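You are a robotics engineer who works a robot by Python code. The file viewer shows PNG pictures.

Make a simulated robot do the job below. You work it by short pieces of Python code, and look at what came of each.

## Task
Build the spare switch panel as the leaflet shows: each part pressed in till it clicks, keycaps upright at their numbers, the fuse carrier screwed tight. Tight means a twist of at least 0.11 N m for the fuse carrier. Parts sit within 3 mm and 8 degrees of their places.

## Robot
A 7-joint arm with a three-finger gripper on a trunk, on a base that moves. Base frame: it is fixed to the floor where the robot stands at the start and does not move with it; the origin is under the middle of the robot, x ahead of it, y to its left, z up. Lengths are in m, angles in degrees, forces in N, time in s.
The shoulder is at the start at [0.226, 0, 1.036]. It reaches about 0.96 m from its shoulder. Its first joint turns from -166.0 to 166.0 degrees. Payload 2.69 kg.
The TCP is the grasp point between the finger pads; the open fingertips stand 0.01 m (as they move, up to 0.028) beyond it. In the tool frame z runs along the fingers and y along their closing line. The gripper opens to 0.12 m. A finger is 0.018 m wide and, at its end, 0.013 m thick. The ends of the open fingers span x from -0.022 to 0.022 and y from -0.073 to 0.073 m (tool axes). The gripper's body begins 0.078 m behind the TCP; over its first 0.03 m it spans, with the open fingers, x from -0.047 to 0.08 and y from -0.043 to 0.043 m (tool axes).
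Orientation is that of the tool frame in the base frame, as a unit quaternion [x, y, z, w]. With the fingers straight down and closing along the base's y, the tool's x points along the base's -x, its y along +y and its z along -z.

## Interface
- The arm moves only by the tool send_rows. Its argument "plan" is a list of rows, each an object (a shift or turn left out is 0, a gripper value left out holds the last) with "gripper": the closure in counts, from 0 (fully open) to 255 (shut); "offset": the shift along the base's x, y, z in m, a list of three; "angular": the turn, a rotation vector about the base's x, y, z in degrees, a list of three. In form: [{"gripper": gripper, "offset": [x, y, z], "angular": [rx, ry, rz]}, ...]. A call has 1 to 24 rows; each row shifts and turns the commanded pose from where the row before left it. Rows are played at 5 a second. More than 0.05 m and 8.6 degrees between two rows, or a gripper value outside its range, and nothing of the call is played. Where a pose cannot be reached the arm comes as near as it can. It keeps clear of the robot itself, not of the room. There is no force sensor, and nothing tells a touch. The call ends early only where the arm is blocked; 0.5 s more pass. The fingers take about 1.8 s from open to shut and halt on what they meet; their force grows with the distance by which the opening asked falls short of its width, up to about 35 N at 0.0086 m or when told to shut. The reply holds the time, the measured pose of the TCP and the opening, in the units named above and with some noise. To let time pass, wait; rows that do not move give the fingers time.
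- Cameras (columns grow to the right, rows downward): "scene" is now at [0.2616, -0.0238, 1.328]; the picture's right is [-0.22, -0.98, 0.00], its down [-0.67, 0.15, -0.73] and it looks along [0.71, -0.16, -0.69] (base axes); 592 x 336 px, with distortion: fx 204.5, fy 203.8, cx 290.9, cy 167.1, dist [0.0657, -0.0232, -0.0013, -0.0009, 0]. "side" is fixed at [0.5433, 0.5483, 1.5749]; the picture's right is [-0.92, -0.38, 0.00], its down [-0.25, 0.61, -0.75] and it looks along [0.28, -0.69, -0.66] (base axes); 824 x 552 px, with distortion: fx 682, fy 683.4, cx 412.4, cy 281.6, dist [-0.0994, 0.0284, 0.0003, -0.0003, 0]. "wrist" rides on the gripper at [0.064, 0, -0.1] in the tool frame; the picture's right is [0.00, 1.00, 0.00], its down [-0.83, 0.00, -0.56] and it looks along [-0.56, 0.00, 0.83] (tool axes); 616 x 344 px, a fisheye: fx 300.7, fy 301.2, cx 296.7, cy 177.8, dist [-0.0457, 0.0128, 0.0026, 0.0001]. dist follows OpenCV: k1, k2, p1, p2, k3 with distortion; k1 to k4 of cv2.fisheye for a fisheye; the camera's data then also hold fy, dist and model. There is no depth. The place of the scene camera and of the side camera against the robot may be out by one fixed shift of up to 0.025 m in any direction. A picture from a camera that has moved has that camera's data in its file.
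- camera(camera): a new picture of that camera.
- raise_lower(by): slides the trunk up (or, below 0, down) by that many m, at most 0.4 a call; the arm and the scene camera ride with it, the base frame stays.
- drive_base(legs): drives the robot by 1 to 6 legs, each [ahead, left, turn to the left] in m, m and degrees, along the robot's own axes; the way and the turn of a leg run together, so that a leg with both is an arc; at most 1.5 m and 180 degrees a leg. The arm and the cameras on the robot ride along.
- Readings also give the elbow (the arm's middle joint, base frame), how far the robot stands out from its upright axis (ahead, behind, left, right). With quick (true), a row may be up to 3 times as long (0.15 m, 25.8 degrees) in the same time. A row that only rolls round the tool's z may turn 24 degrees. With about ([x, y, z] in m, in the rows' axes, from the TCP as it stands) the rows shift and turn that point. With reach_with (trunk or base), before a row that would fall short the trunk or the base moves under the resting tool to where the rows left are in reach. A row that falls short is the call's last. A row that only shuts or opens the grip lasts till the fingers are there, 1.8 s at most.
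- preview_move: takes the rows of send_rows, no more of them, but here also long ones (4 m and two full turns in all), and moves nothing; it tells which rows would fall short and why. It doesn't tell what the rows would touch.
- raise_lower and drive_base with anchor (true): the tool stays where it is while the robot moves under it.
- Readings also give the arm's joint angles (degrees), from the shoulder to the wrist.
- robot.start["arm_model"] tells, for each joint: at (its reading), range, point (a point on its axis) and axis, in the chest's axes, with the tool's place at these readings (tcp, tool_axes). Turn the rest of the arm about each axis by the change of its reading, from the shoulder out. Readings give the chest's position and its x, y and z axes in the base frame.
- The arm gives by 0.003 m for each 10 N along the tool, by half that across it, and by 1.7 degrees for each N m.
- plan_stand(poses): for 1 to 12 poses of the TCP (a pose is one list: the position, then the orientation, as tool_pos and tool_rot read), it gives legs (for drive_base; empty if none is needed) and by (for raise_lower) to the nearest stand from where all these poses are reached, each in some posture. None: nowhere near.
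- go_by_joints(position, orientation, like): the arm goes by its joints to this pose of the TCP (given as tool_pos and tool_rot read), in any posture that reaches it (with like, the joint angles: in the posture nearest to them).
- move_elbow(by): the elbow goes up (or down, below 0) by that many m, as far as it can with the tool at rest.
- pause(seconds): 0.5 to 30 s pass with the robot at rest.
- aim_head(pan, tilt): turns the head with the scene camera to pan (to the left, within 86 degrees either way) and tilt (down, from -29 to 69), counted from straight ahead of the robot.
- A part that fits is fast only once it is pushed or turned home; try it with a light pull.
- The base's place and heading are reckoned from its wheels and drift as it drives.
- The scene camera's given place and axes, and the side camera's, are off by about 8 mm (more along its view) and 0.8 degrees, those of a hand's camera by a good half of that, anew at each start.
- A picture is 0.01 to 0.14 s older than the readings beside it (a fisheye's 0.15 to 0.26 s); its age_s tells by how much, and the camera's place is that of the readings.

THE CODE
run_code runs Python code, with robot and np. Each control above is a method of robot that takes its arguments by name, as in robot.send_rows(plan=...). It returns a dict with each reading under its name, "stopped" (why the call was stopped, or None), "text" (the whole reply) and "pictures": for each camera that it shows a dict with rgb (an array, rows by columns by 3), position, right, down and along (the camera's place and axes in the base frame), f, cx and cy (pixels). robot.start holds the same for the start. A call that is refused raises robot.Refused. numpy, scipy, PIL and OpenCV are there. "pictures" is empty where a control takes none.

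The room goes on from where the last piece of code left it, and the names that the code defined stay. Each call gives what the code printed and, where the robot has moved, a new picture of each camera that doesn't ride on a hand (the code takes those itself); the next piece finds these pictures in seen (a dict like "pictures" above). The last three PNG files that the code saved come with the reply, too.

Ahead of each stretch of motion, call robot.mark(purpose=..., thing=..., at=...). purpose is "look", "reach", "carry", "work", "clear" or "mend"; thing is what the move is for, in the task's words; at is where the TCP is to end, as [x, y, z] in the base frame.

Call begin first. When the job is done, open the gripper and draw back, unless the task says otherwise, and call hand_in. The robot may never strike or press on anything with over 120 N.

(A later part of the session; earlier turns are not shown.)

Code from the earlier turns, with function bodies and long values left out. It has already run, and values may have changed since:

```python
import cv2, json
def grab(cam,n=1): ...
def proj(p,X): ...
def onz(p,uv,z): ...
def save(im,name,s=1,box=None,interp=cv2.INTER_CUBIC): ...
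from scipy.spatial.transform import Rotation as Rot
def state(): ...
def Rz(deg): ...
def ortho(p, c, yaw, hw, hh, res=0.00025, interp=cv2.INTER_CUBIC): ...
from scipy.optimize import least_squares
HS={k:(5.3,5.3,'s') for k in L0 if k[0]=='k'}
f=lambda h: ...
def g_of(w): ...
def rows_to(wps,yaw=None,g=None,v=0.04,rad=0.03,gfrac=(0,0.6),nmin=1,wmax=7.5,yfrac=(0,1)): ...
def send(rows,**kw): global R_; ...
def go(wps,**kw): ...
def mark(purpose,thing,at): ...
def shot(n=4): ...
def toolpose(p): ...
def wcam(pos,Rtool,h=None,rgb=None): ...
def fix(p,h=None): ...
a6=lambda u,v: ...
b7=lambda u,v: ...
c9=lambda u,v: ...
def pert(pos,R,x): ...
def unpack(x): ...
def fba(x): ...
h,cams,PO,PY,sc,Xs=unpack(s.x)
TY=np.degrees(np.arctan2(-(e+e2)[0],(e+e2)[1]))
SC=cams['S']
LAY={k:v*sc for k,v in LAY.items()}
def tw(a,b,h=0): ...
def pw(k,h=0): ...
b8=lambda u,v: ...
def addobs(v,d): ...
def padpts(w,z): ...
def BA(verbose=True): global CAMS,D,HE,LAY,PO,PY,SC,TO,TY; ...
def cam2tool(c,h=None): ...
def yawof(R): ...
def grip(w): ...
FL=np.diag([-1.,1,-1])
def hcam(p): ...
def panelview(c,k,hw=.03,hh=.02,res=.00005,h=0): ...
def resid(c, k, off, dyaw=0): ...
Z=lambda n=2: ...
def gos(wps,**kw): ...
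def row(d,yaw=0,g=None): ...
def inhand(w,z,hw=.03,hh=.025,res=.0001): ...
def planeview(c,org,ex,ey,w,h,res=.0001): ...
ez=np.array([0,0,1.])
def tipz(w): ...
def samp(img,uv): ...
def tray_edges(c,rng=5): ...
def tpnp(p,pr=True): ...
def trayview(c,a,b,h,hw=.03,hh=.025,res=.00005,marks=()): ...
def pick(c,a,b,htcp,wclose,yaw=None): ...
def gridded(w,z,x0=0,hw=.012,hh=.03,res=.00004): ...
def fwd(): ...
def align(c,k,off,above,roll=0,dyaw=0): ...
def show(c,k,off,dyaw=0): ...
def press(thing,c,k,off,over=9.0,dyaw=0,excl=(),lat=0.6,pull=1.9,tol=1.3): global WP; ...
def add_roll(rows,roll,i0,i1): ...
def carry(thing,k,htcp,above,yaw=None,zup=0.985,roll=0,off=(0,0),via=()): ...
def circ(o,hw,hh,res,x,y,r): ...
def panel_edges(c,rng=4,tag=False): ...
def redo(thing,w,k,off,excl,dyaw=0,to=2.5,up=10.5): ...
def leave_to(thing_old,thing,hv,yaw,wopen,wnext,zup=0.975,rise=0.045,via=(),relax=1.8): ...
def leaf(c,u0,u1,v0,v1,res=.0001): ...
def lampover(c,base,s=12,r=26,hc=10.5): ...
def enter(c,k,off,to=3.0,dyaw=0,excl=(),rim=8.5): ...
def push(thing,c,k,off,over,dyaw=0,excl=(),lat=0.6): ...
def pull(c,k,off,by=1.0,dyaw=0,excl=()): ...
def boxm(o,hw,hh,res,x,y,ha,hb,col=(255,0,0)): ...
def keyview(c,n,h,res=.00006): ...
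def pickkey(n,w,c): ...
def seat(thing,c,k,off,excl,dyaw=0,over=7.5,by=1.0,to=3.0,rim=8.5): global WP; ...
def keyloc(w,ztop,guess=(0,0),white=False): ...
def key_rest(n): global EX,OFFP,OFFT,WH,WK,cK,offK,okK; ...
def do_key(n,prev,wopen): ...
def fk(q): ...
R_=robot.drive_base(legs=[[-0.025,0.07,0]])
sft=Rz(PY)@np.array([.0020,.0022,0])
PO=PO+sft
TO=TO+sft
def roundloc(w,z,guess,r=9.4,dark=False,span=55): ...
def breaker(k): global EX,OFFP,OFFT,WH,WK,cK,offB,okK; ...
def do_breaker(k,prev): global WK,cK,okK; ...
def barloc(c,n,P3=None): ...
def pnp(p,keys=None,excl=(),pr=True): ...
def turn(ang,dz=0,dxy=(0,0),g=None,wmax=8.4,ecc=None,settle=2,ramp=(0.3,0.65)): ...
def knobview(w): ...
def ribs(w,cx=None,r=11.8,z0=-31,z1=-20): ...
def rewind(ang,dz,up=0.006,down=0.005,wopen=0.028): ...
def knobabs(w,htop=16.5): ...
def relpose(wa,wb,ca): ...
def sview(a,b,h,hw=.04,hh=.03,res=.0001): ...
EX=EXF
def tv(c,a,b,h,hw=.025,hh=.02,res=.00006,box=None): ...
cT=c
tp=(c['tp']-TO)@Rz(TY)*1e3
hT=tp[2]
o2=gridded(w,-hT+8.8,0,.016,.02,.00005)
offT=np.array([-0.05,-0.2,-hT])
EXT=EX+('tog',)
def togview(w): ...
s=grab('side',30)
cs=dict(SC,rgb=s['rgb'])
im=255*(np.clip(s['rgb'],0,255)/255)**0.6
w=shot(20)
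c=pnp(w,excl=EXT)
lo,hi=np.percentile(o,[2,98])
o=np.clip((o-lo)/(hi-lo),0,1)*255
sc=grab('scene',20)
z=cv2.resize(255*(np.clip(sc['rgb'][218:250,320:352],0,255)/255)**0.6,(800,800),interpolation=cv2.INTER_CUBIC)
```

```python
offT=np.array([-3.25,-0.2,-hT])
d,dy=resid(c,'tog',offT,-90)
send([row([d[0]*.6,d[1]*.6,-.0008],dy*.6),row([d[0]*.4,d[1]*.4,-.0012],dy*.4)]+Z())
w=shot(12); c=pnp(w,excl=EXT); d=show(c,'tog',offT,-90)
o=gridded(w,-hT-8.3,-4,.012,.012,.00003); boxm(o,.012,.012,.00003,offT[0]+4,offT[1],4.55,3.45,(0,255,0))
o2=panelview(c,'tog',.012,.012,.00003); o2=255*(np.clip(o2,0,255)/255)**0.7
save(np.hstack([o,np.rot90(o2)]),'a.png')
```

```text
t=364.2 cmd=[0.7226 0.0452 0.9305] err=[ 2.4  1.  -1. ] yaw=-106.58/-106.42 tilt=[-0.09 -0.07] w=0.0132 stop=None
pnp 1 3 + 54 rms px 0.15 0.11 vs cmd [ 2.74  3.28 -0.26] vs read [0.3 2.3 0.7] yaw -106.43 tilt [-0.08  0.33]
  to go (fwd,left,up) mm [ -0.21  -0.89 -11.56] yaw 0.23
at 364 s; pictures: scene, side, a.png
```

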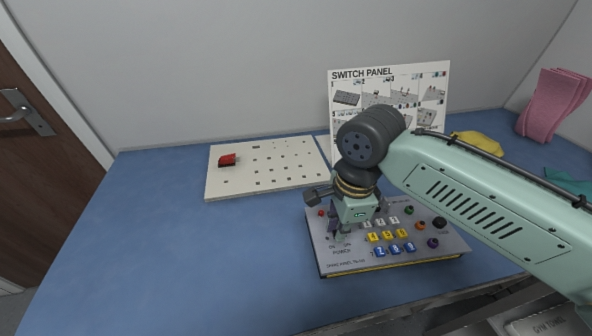

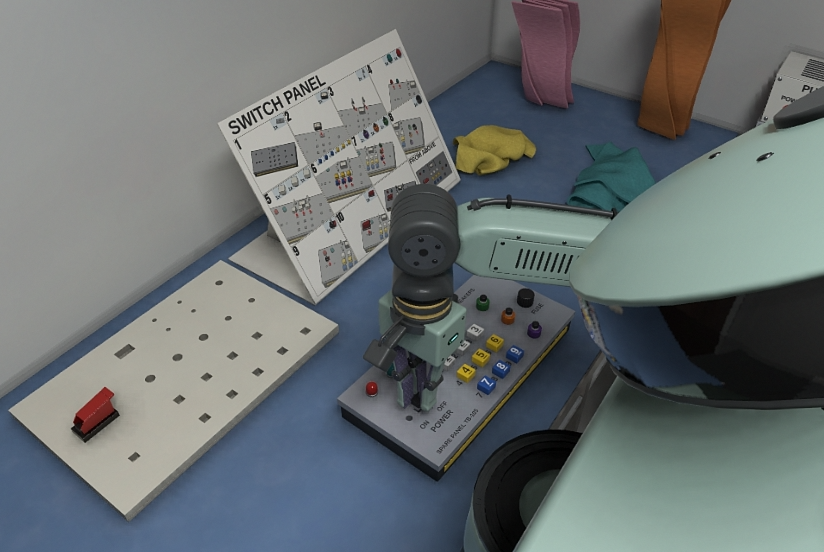

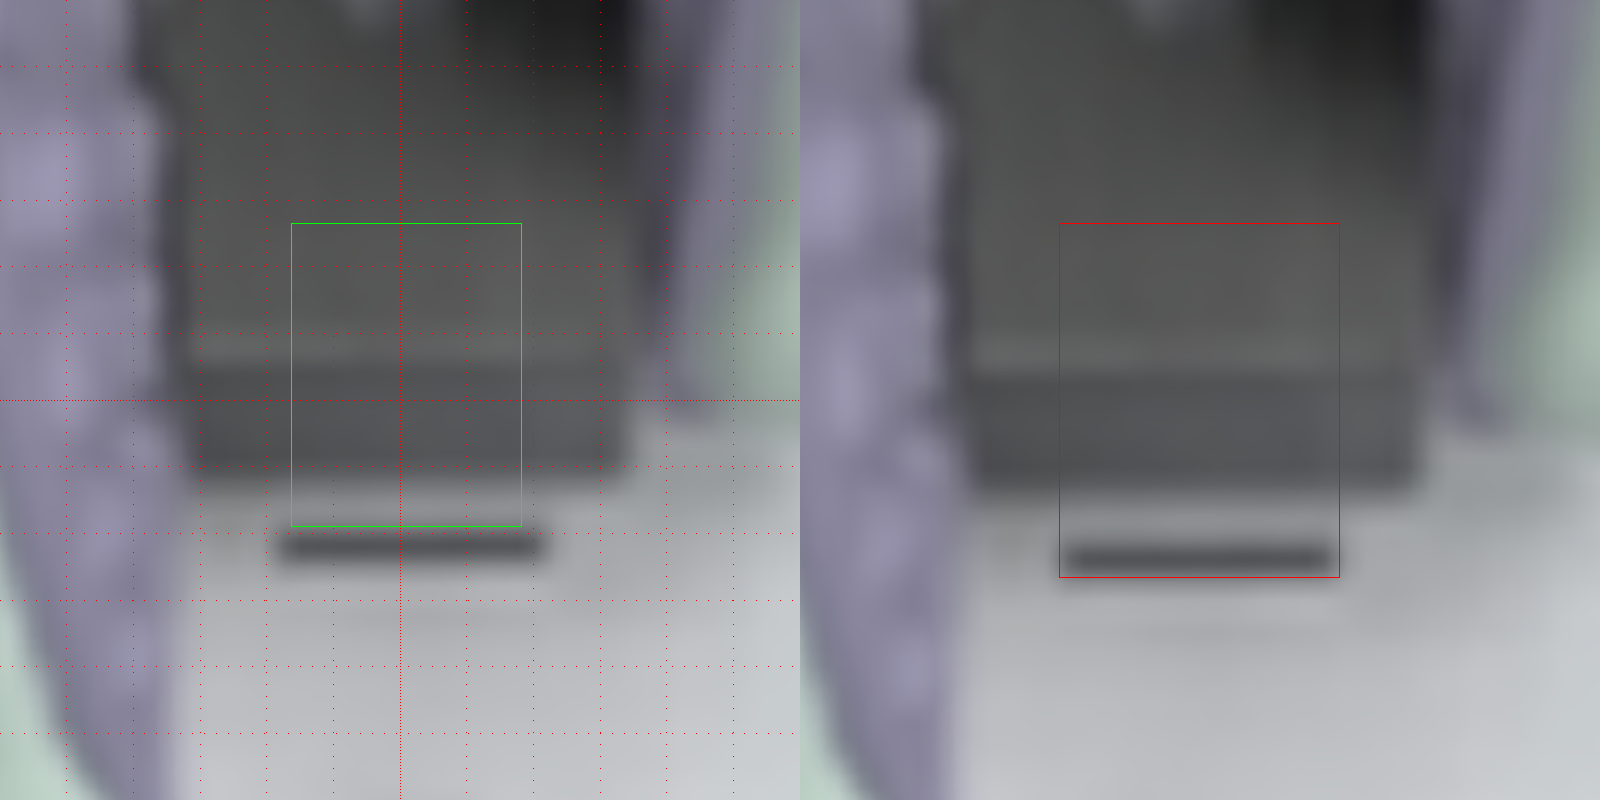

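```python
offT=np.array([-3.05,-0.2,-hT])
w,c,ok=seat('toggle switch',c,'tog',offT,EXT,dyaw=-90); print(ok)
save(togview(w),'a.png'); save(w,'w.png',2)
```

```text
t=365.9 cmd=[0.7222 0.0446 0.922 ] err=[0.5 0.3 0.9] yaw=-106.10/-106.18 tilt=[-0.18 -0.14] w=0.0132 stop=None
pnp 0 4 + 47 rms px 0.14 0.11 vs cmd [ 2.34  3.24 -0.19] vs read [ 1.8  3.  -1.1] yaw -105.85 tilt [-0.1   0.08]
  to go (fwd,left,up) mm [ 0.37  0.28 -3.06] yaw -0.34
t=367.2 cmd=[0.7224 0.0447 0.9112] err=[2.1 1.  9.9] yaw=-106.10/-106.18 tilt=[-0.05 -0.32] w=0.0132 stop=None
pnp 0 3 + 47 rms px 0.10 0.07 vs cmd [2.27 3.45 7.59] vs read [ 0.2  2.5 -2.3] yaw -105.86 tilt [ 0.07 -0.12]
  to go (fwd,left,up) mm [ 0.16  0.01 -0.09] yaw -0.33
t=368.3 cmd=[0.7224 0.0447 0.9198] err=[2.1 0.9 1.3] yaw=-106.10/-106.18 tilt=[-0.11 -0.23] w=0.0132 stop=None
pnp 0 5 + 47 rms px 0.19 0.11 vs cmd [ 2.25  3.16 -0.96] vs read [ 0.2  2.3 -2.3] yaw -105.87 tilt [-0.02  0.01]
  moved in pull [-0.   -0.23  0.04] LOOSE?
False
at 368 s; pictures: scene, side, a.png, w.png
```

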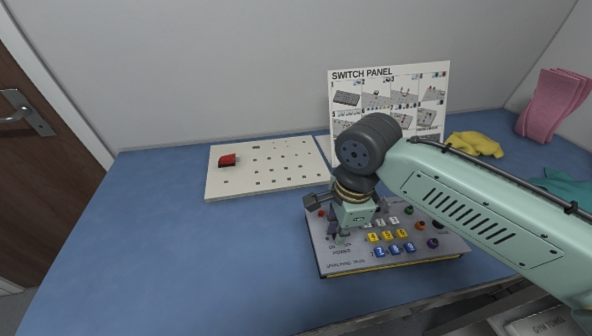

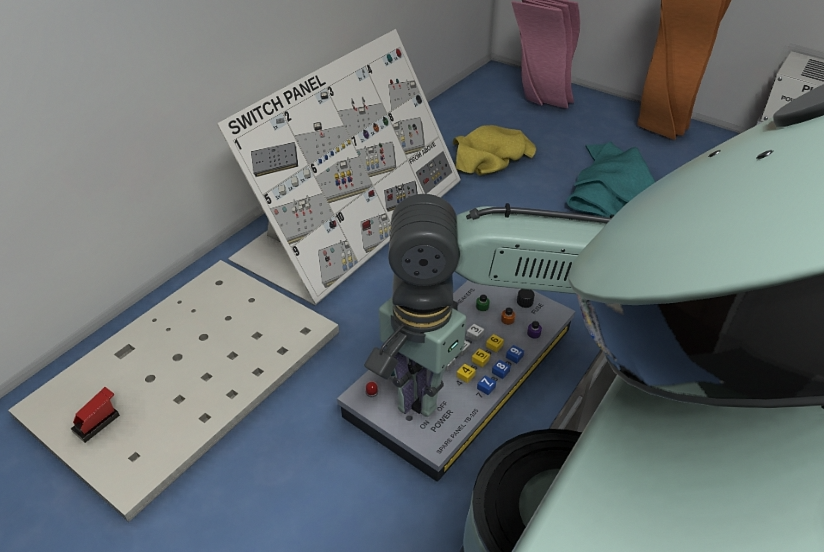

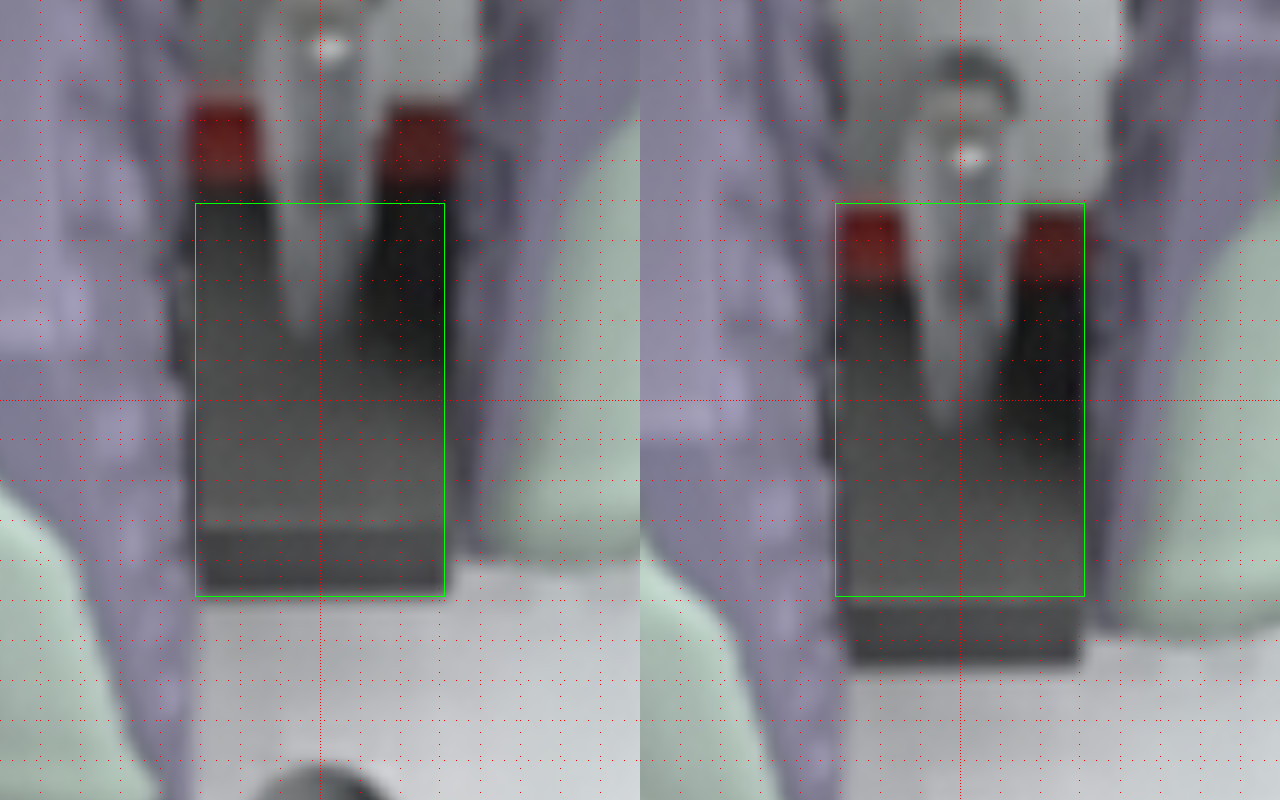

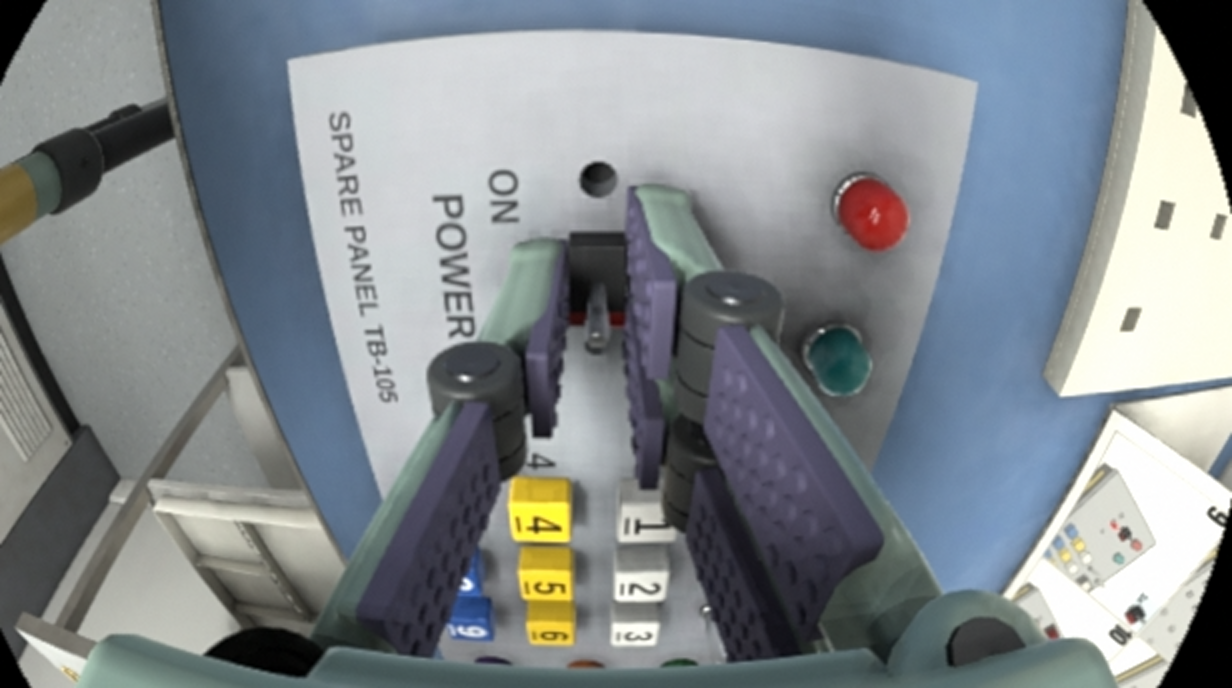

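```python
def relp(wa,wb,excl):
    ca=pnp(wa,excl=excl,pr=False); A=wa['rgb'].mean(2); B=wb['rgb'].mean(2)
    m=np.zeros(A.shape,np.uint8); m[10:100,130:310]=1; m[10:210,130:215]=1; m[10:200,410:500]=1; m[235:325,250:310]=1
    a8=np.clip(A,0,255).astype(np.uint8); b8=np.clip(B*A[m>0].mean()/B[m>0].mean(),0,255).astype(np.uint8)
    p=cv2.goodFeaturesToTrack(a8,300,0.02,4,mask=m); q,st,er=cv2.calcOpticalFlowPyrLK(a8,b8,p,None,winSize=(11,11),maxLevel=1,criteria=(3,60,0.001))
    p=p[st[:,0]==1,0].astype(float); q=q[st[:,0]==1,0].astype(float)
    X=np.array([onz(ca,u,PO[2]+(0.015 if u[1]>230 else 0)) for u in p]); q=proj(ca,X)+(q-p)
    f=lambda x:((proj(wcam(*pert(ca['tp'],ca['tR'],x)),X)-q)/.1).ravel()
    s=least_squares(f,np.zeros(6),x_scale=1e-3,loss='cauchy'); pos,R=pert(ca['tp'],ca['tR'],s.x); o=FL@np.array([0,0,-.03])
    print(len(X),'res px %.3f'%(np.median(abs(s.fun))*.1),'seat point shift',np.round((pos+R@o-ca['tp']-ca['tR']@o)@Rz(PY)*1e3,3),'rot',np.round(Rot.from_matrix(R@ca['tR'].T).as_rotvec(degrees=True),3))
w=shot(8); relp(WP,w,EXT)
```

```text
128 res px 0.024 seat point shift [-0.007 -0.009  0.01 ] rot [0.08  0.085 0.008]
at 368 s; pictures: none, as the robot has not moved
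```

```python
EX=EXT
hv=tw(136.25,321.7,30+24)-np.array([2.9,2.6,1.1])/1e3
leave_to('toggle switch','switch guard',hv,TY-90-0.35,0.024,0.044,zup=0.975,relax=0.8)
print(R_['joint angles'])
w=shot(8); c=tpnp(w); save(w,'w.png',2); WG=w; cG=c
print('tcp in tray',(c['tp']-TO)@Rz(TY)*1e3)
save(np.vstack([tv(c,136.25,321.7,0,.045,.02,.00007,box=(13.1,26.7)),tv(c,136.25,321.7,8,.045,.02,.00007,box=(13.1,26.7))]),'a.png')
```

```text
t=370.0 cmd=[0.7224 0.0447 0.929 ] err=[ 1.2 -0.6  1.4] yaw=-106.10/-106.18 tilt=[-0.11 -0.23] w=0.0241 stop=None
t=373.4 cmd=[1.1019 0.2143 0.9167] err=[1.7 0.4 0.5] yaw=-104.38/-103.75 tilt=[ 0.05 -0.25] w=0.0445 stop=None
[34.8, 105.0, -90.2, 81.8, 104.8, -92.0, 138.7]
tray 30 rms px 0.04 vs cmd [3.94 2.41 0.59] yaw -103.75 tilt [0.05 0.05]
tcp in tray [137.3017 321.7531  53.4885]
at 373 s; pictures: scene, side, w.png, a.png
```

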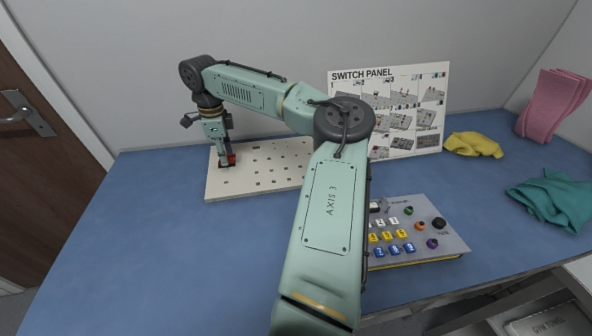

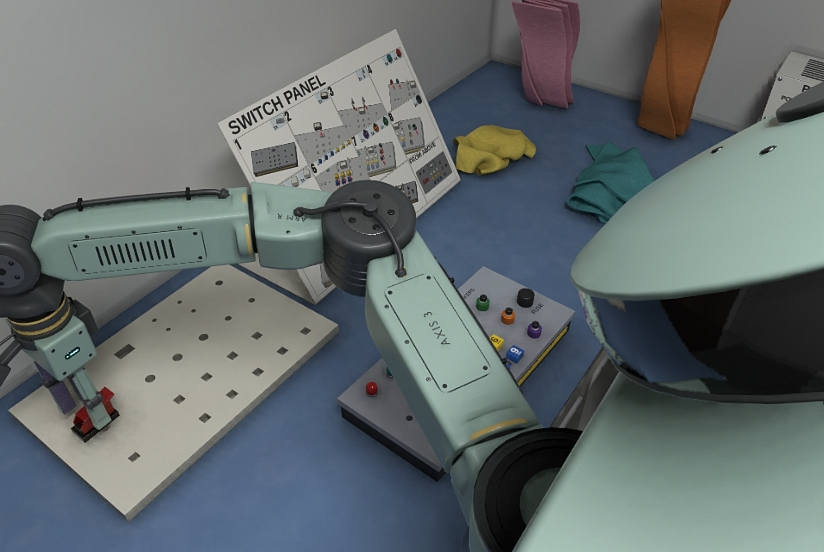

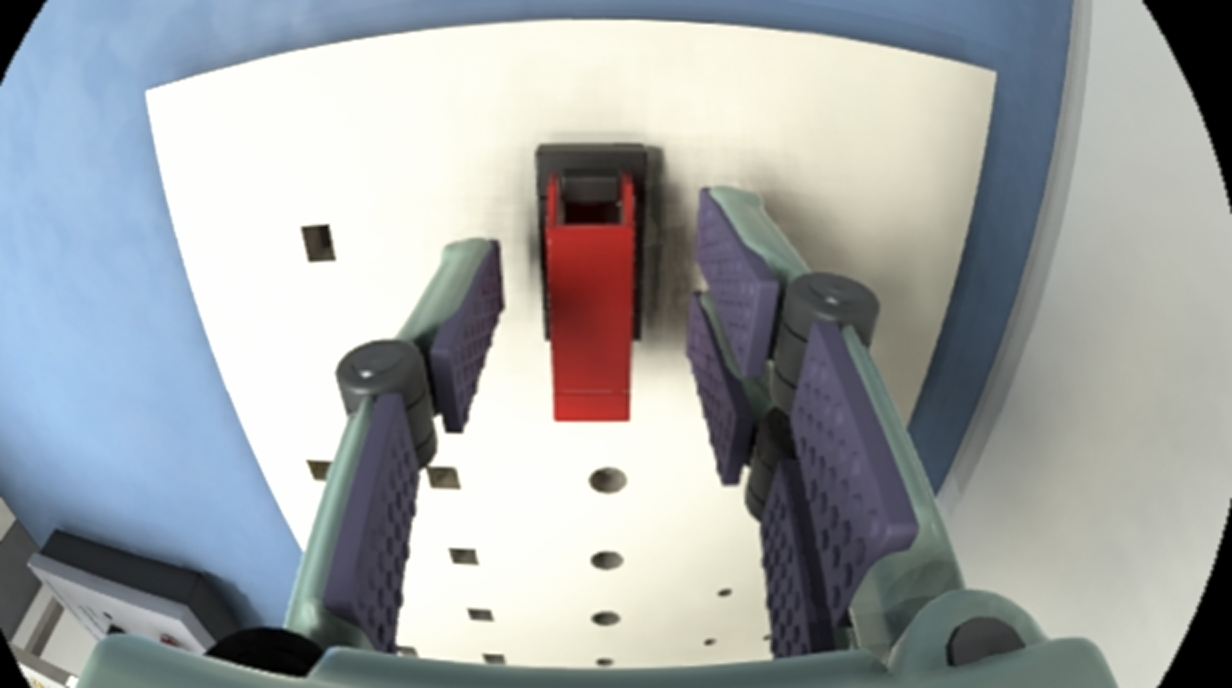

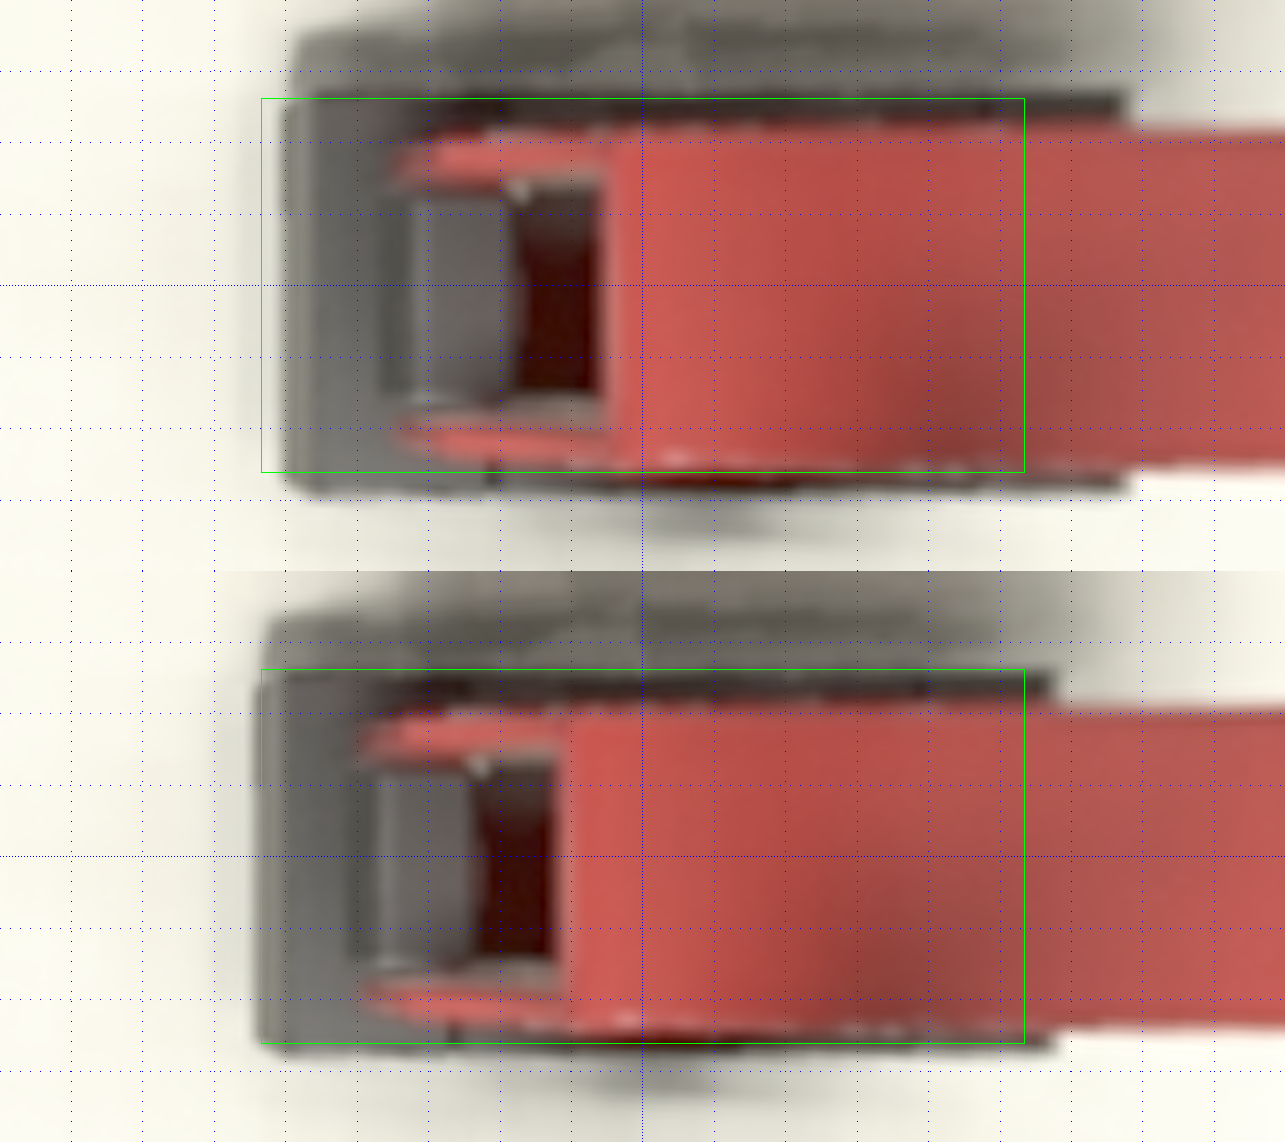

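```python
pick(c,135.85,319.85,30.0,0.016,yaw=TY-90-0.1)
send(Z(2))
w=shot(8); c=tpnp(w); WGg=w; cGg=c
tp=(c['tp']-TO)@Rz(TY)*1e3; print('tcp in tray',tp); hG=tp[2]
def guardview(w,x=0,y=0):
    o=gridded(w,-hG,0,.02,.036,.00006); boxm(o,.02,.036,.00006,x,y,27.05,13.3,(0,255,0))
    o2=gridded(w,-hG+8,0,.02,.036,.00006); boxm(o2,.02,.036,.00006,x,y,27.05,13.3,(0,255,0)); return np.hstack([o,o2])
save(guardview(w),'a.png'); save(w,'w.png',2)
```

```text
pick corr [ -1.45  -1.9  -23.49] 0.25
t=374.3 cmd=[1.1    0.2128 0.8932] err=[1.3 0.5 0.4] yaw=-103.65/-103.50 tilt=[-0.02 -0.16] w=0.0445 stop=None
t=375.5 cmd=[1.1    0.2128 0.8932] err=[1.1 0.6 0.5] yaw=-103.65/-103.50 tilt=[0. 0.] w=0.0273 stop=None
t=376.0 cmd=[1.1    0.2128 0.8932] err=[1.1 0.6 0.5] yaw=-103.65/-103.50 tilt=[ 0.07 -0.09] w=0.0273 stop=None
tray 44 rms px 0.06 vs cmd [3.49 2.5  1.41] yaw -103.36 tilt [0.02 0.22]
tcp in tray [135.3932 319.831   30.8201]
at 376 s; pictures: scene, side, a.png, w.png
```

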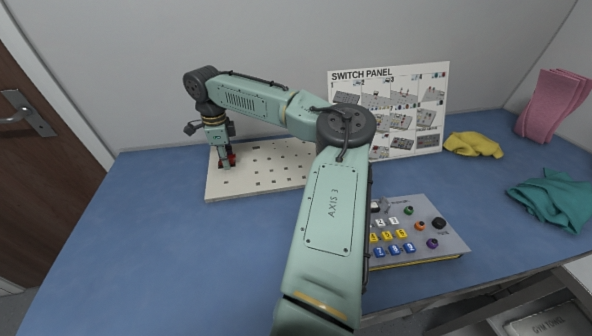

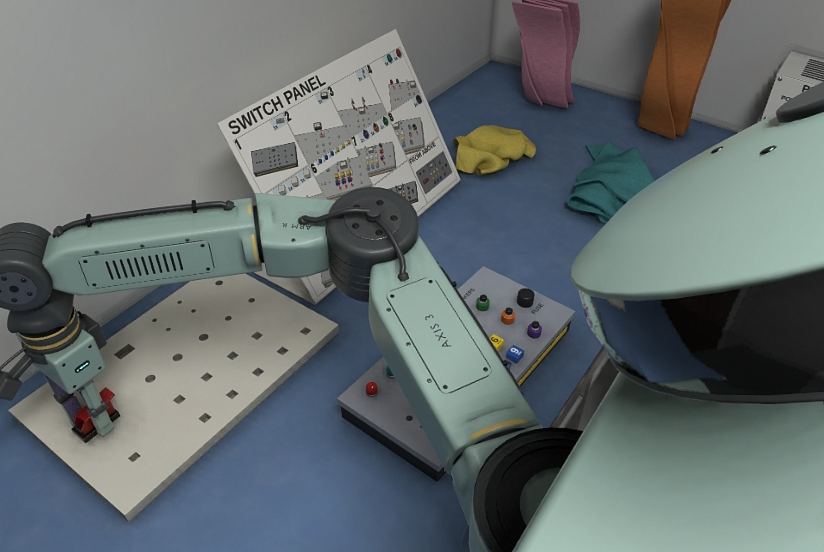

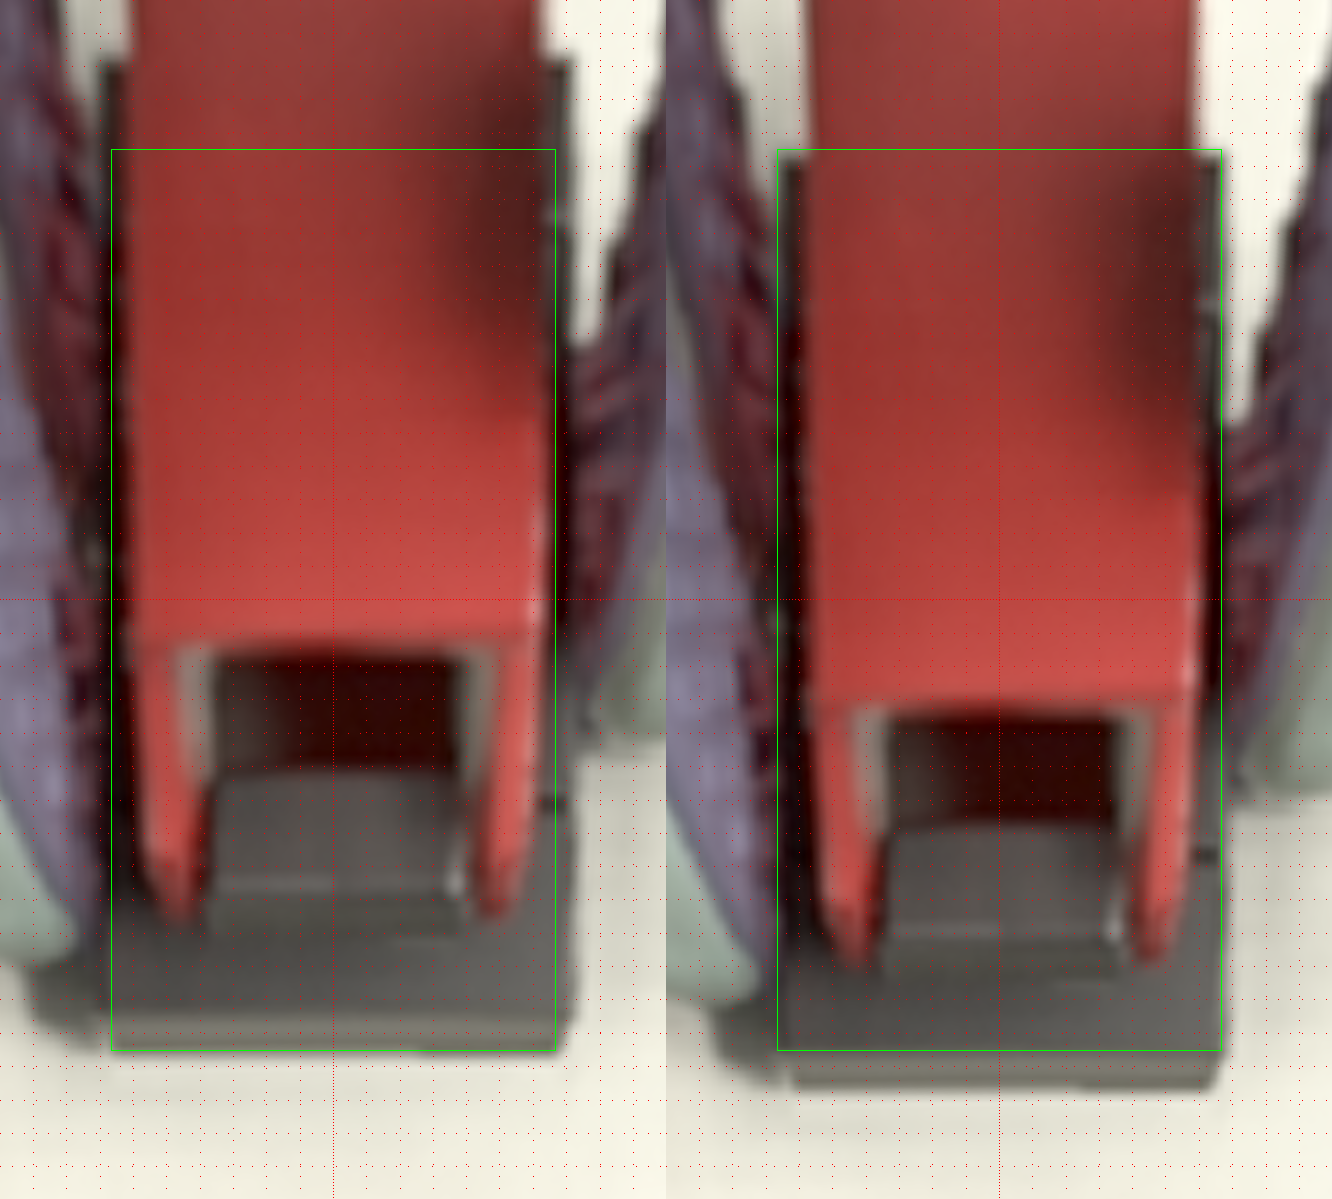

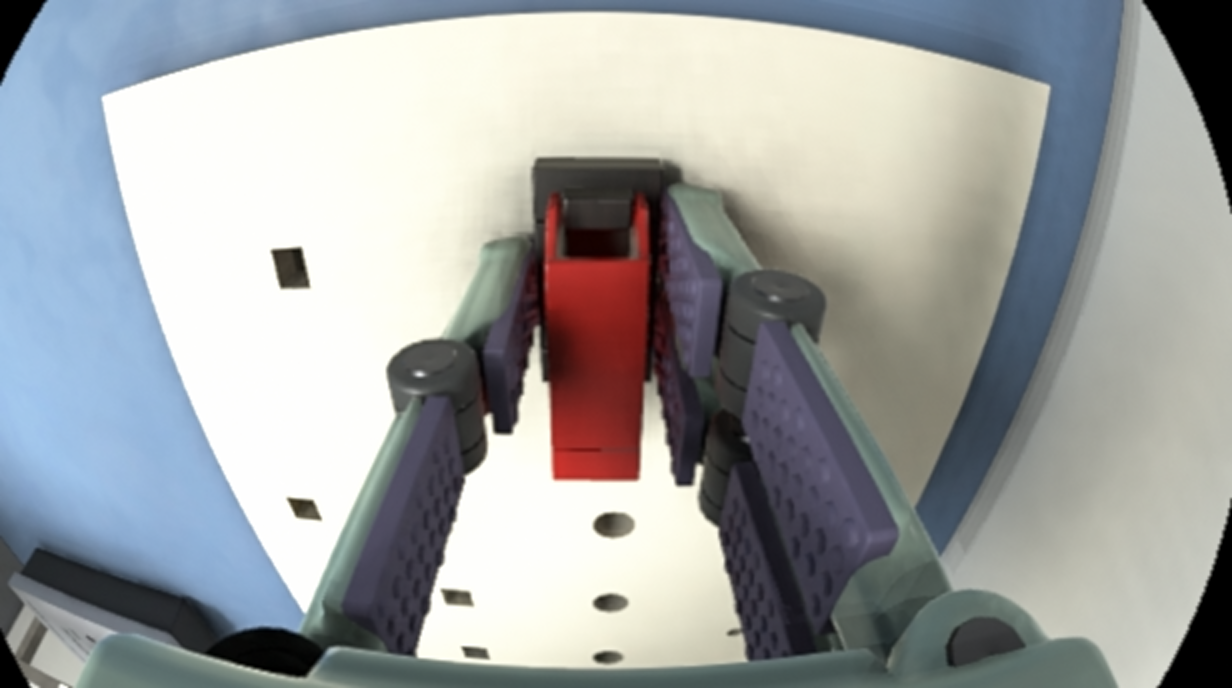

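```python
GM=(LAY['gL']+LAY['gR'])/2; offG=np.array([-0.3,-0.05,-hG])
OFFP=np.array([2.3,3.0,-0.3])/1e3
carry('switch guard',GM,hG,34,yaw=PY-90-0.2,zup=0.985,off=offG[:2])
print(R_['joint angles'])
EXG=EX+('gR',)
w=shot(8); c=pnp(w,excl=EXG); show(c,GM,offG,-90); save(w,'w.png',2)
save(guardview(w,-0.3,-0.05),'a.png')
s=grab('side',24); cs=dict(SC,rgb=s['rgb'])
o=sview(136.6,321.3,0,.04,.018,.00005)
z=cv2.resize(255*(np.clip(s['rgb'][360:435,385:485],0,255)/255)**0.6,(1600,1200),interpolation=cv2.INTER_CUBIC)
save(np.vstack([o,z]),'b.png',0.7)
```

```text
t=380.1 cmd=[0.7225 0.0454 0.9538] err=[ 1.1 -0.2  1.1] yaw=-106.42/-106.39 tilt=[-0.23 -0.46] w=0.0273 stop=None
[107.0, 101.4, -64.9, 135.7, 115.8, -98.9, 126.9]
pnp 0 3 + 60 rms px 0.12 0.12 vs cmd [ 2.    2.16 -0.36] vs read [ 0.9  2.4 -1.5] yaw -106.21 tilt [-0.13 -0.17]
  to go (fwd,left,up) mm [  0.1    1.   -33.94] yaw 0.02
at 380 s; pictures: scene, side, w.png, a.png, b.png
```

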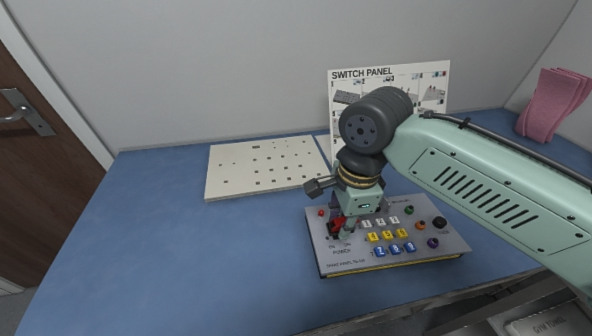

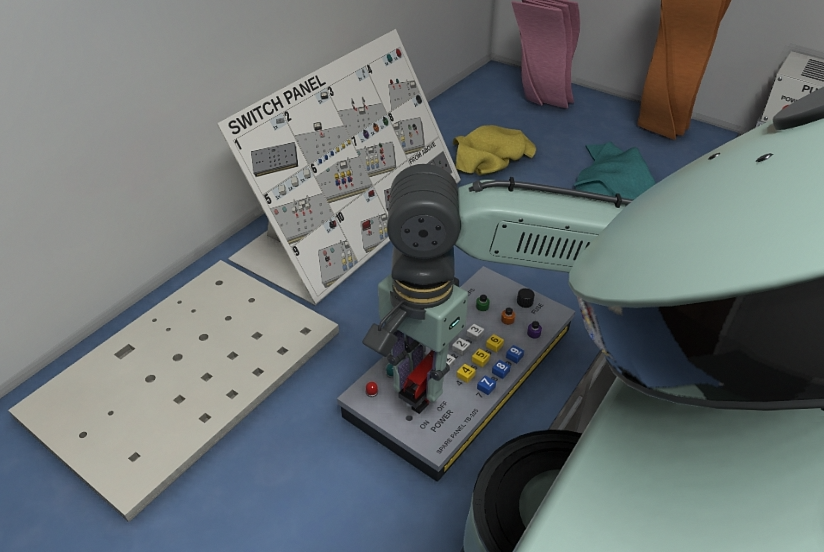

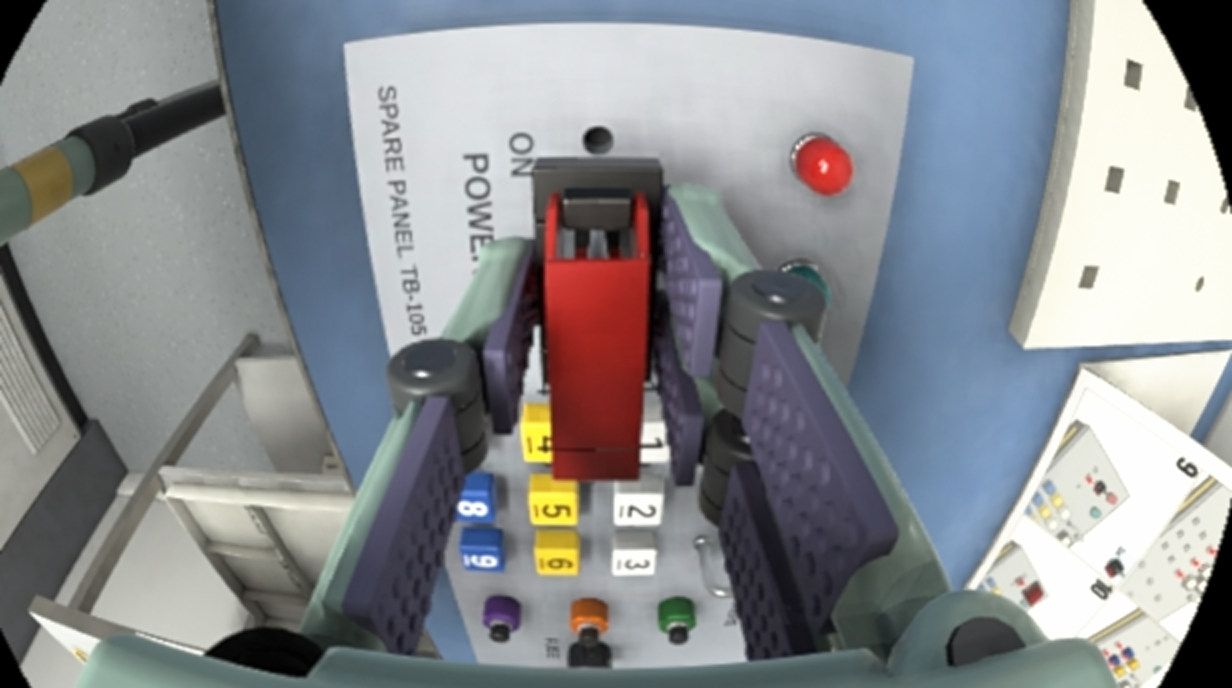

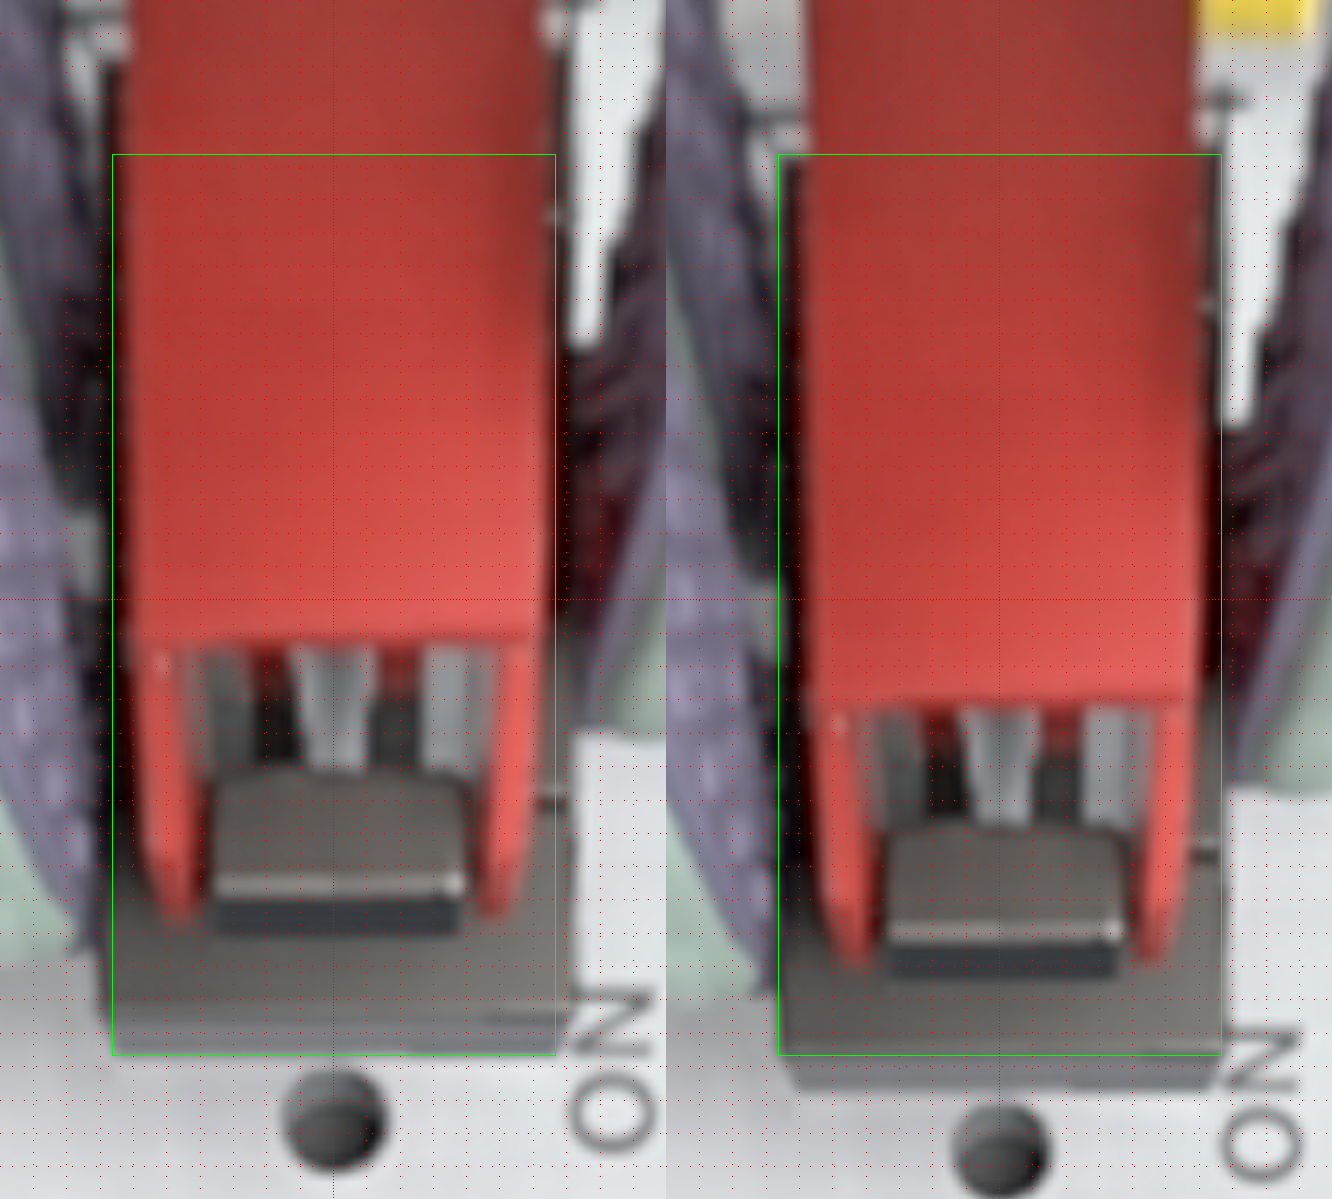

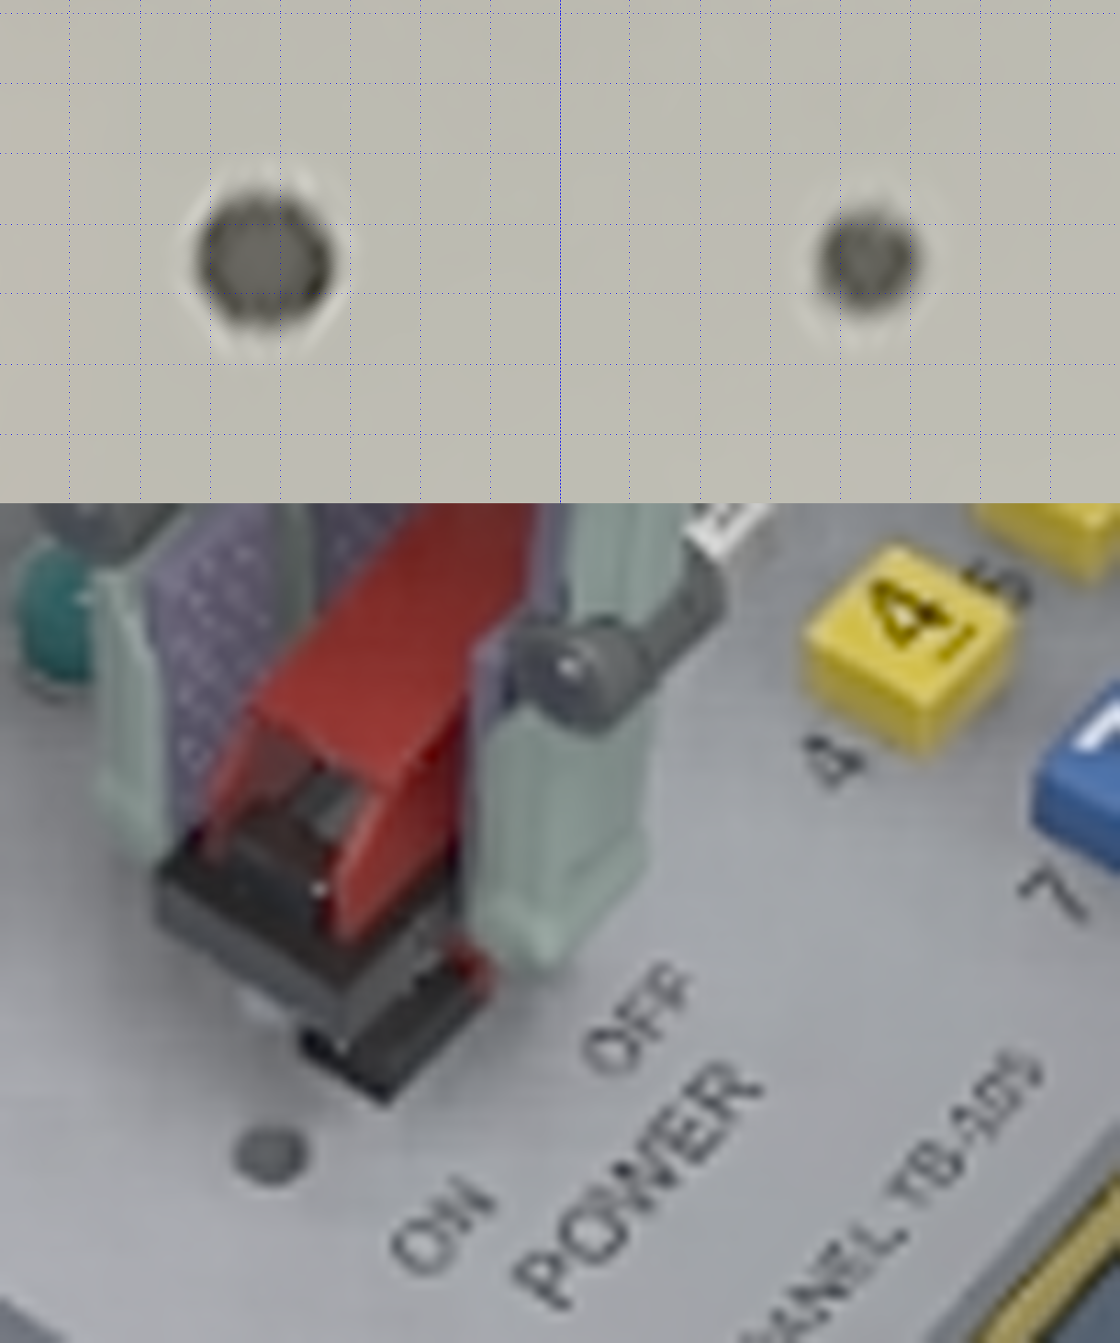

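```python
offG=np.array([0.08,-0.05,-hG])
d,dy=resid(c,GM,offG,-90); T=-d[2]-0.012
send([row([d[0]*.5,d[1]*.5,-T*.15],dy*.5),row([d[0]*.5,d[1]*.5,-T*.27],dy*.5),row([0,0,-T*.27]),row([0,0,-T*.21]),row([0,0,-T*.10])]+Z())
w=shot(8); c=pnp(w,excl=EXG+('gL',)); show(c,GM,offG,-90); save(w,'w.png',2)
save(guardview(w,-0.3,-0.05),'a.png')
```

```text
t=381.6 cmd=[0.723  0.0467 0.9318] err=[-0.3  0.3 -0.5] yaw=-106.42/-106.38 tilt=[-0.3  -0.37] w=0.0273 stop=None
pnp 0 5 + 56 rms px 0.39 0.09 vs cmd [ 1.11  1.61 -0.55] vs read [ 1.4  1.3 -0. ] yaw -106.22 tilt [-0.19 -0.12]
  to go (fwd,left,up) mm [  0.74   0.76 -11.81] yaw 0.02
at 382 s; pictures: scene, side, w.png, a.png
```

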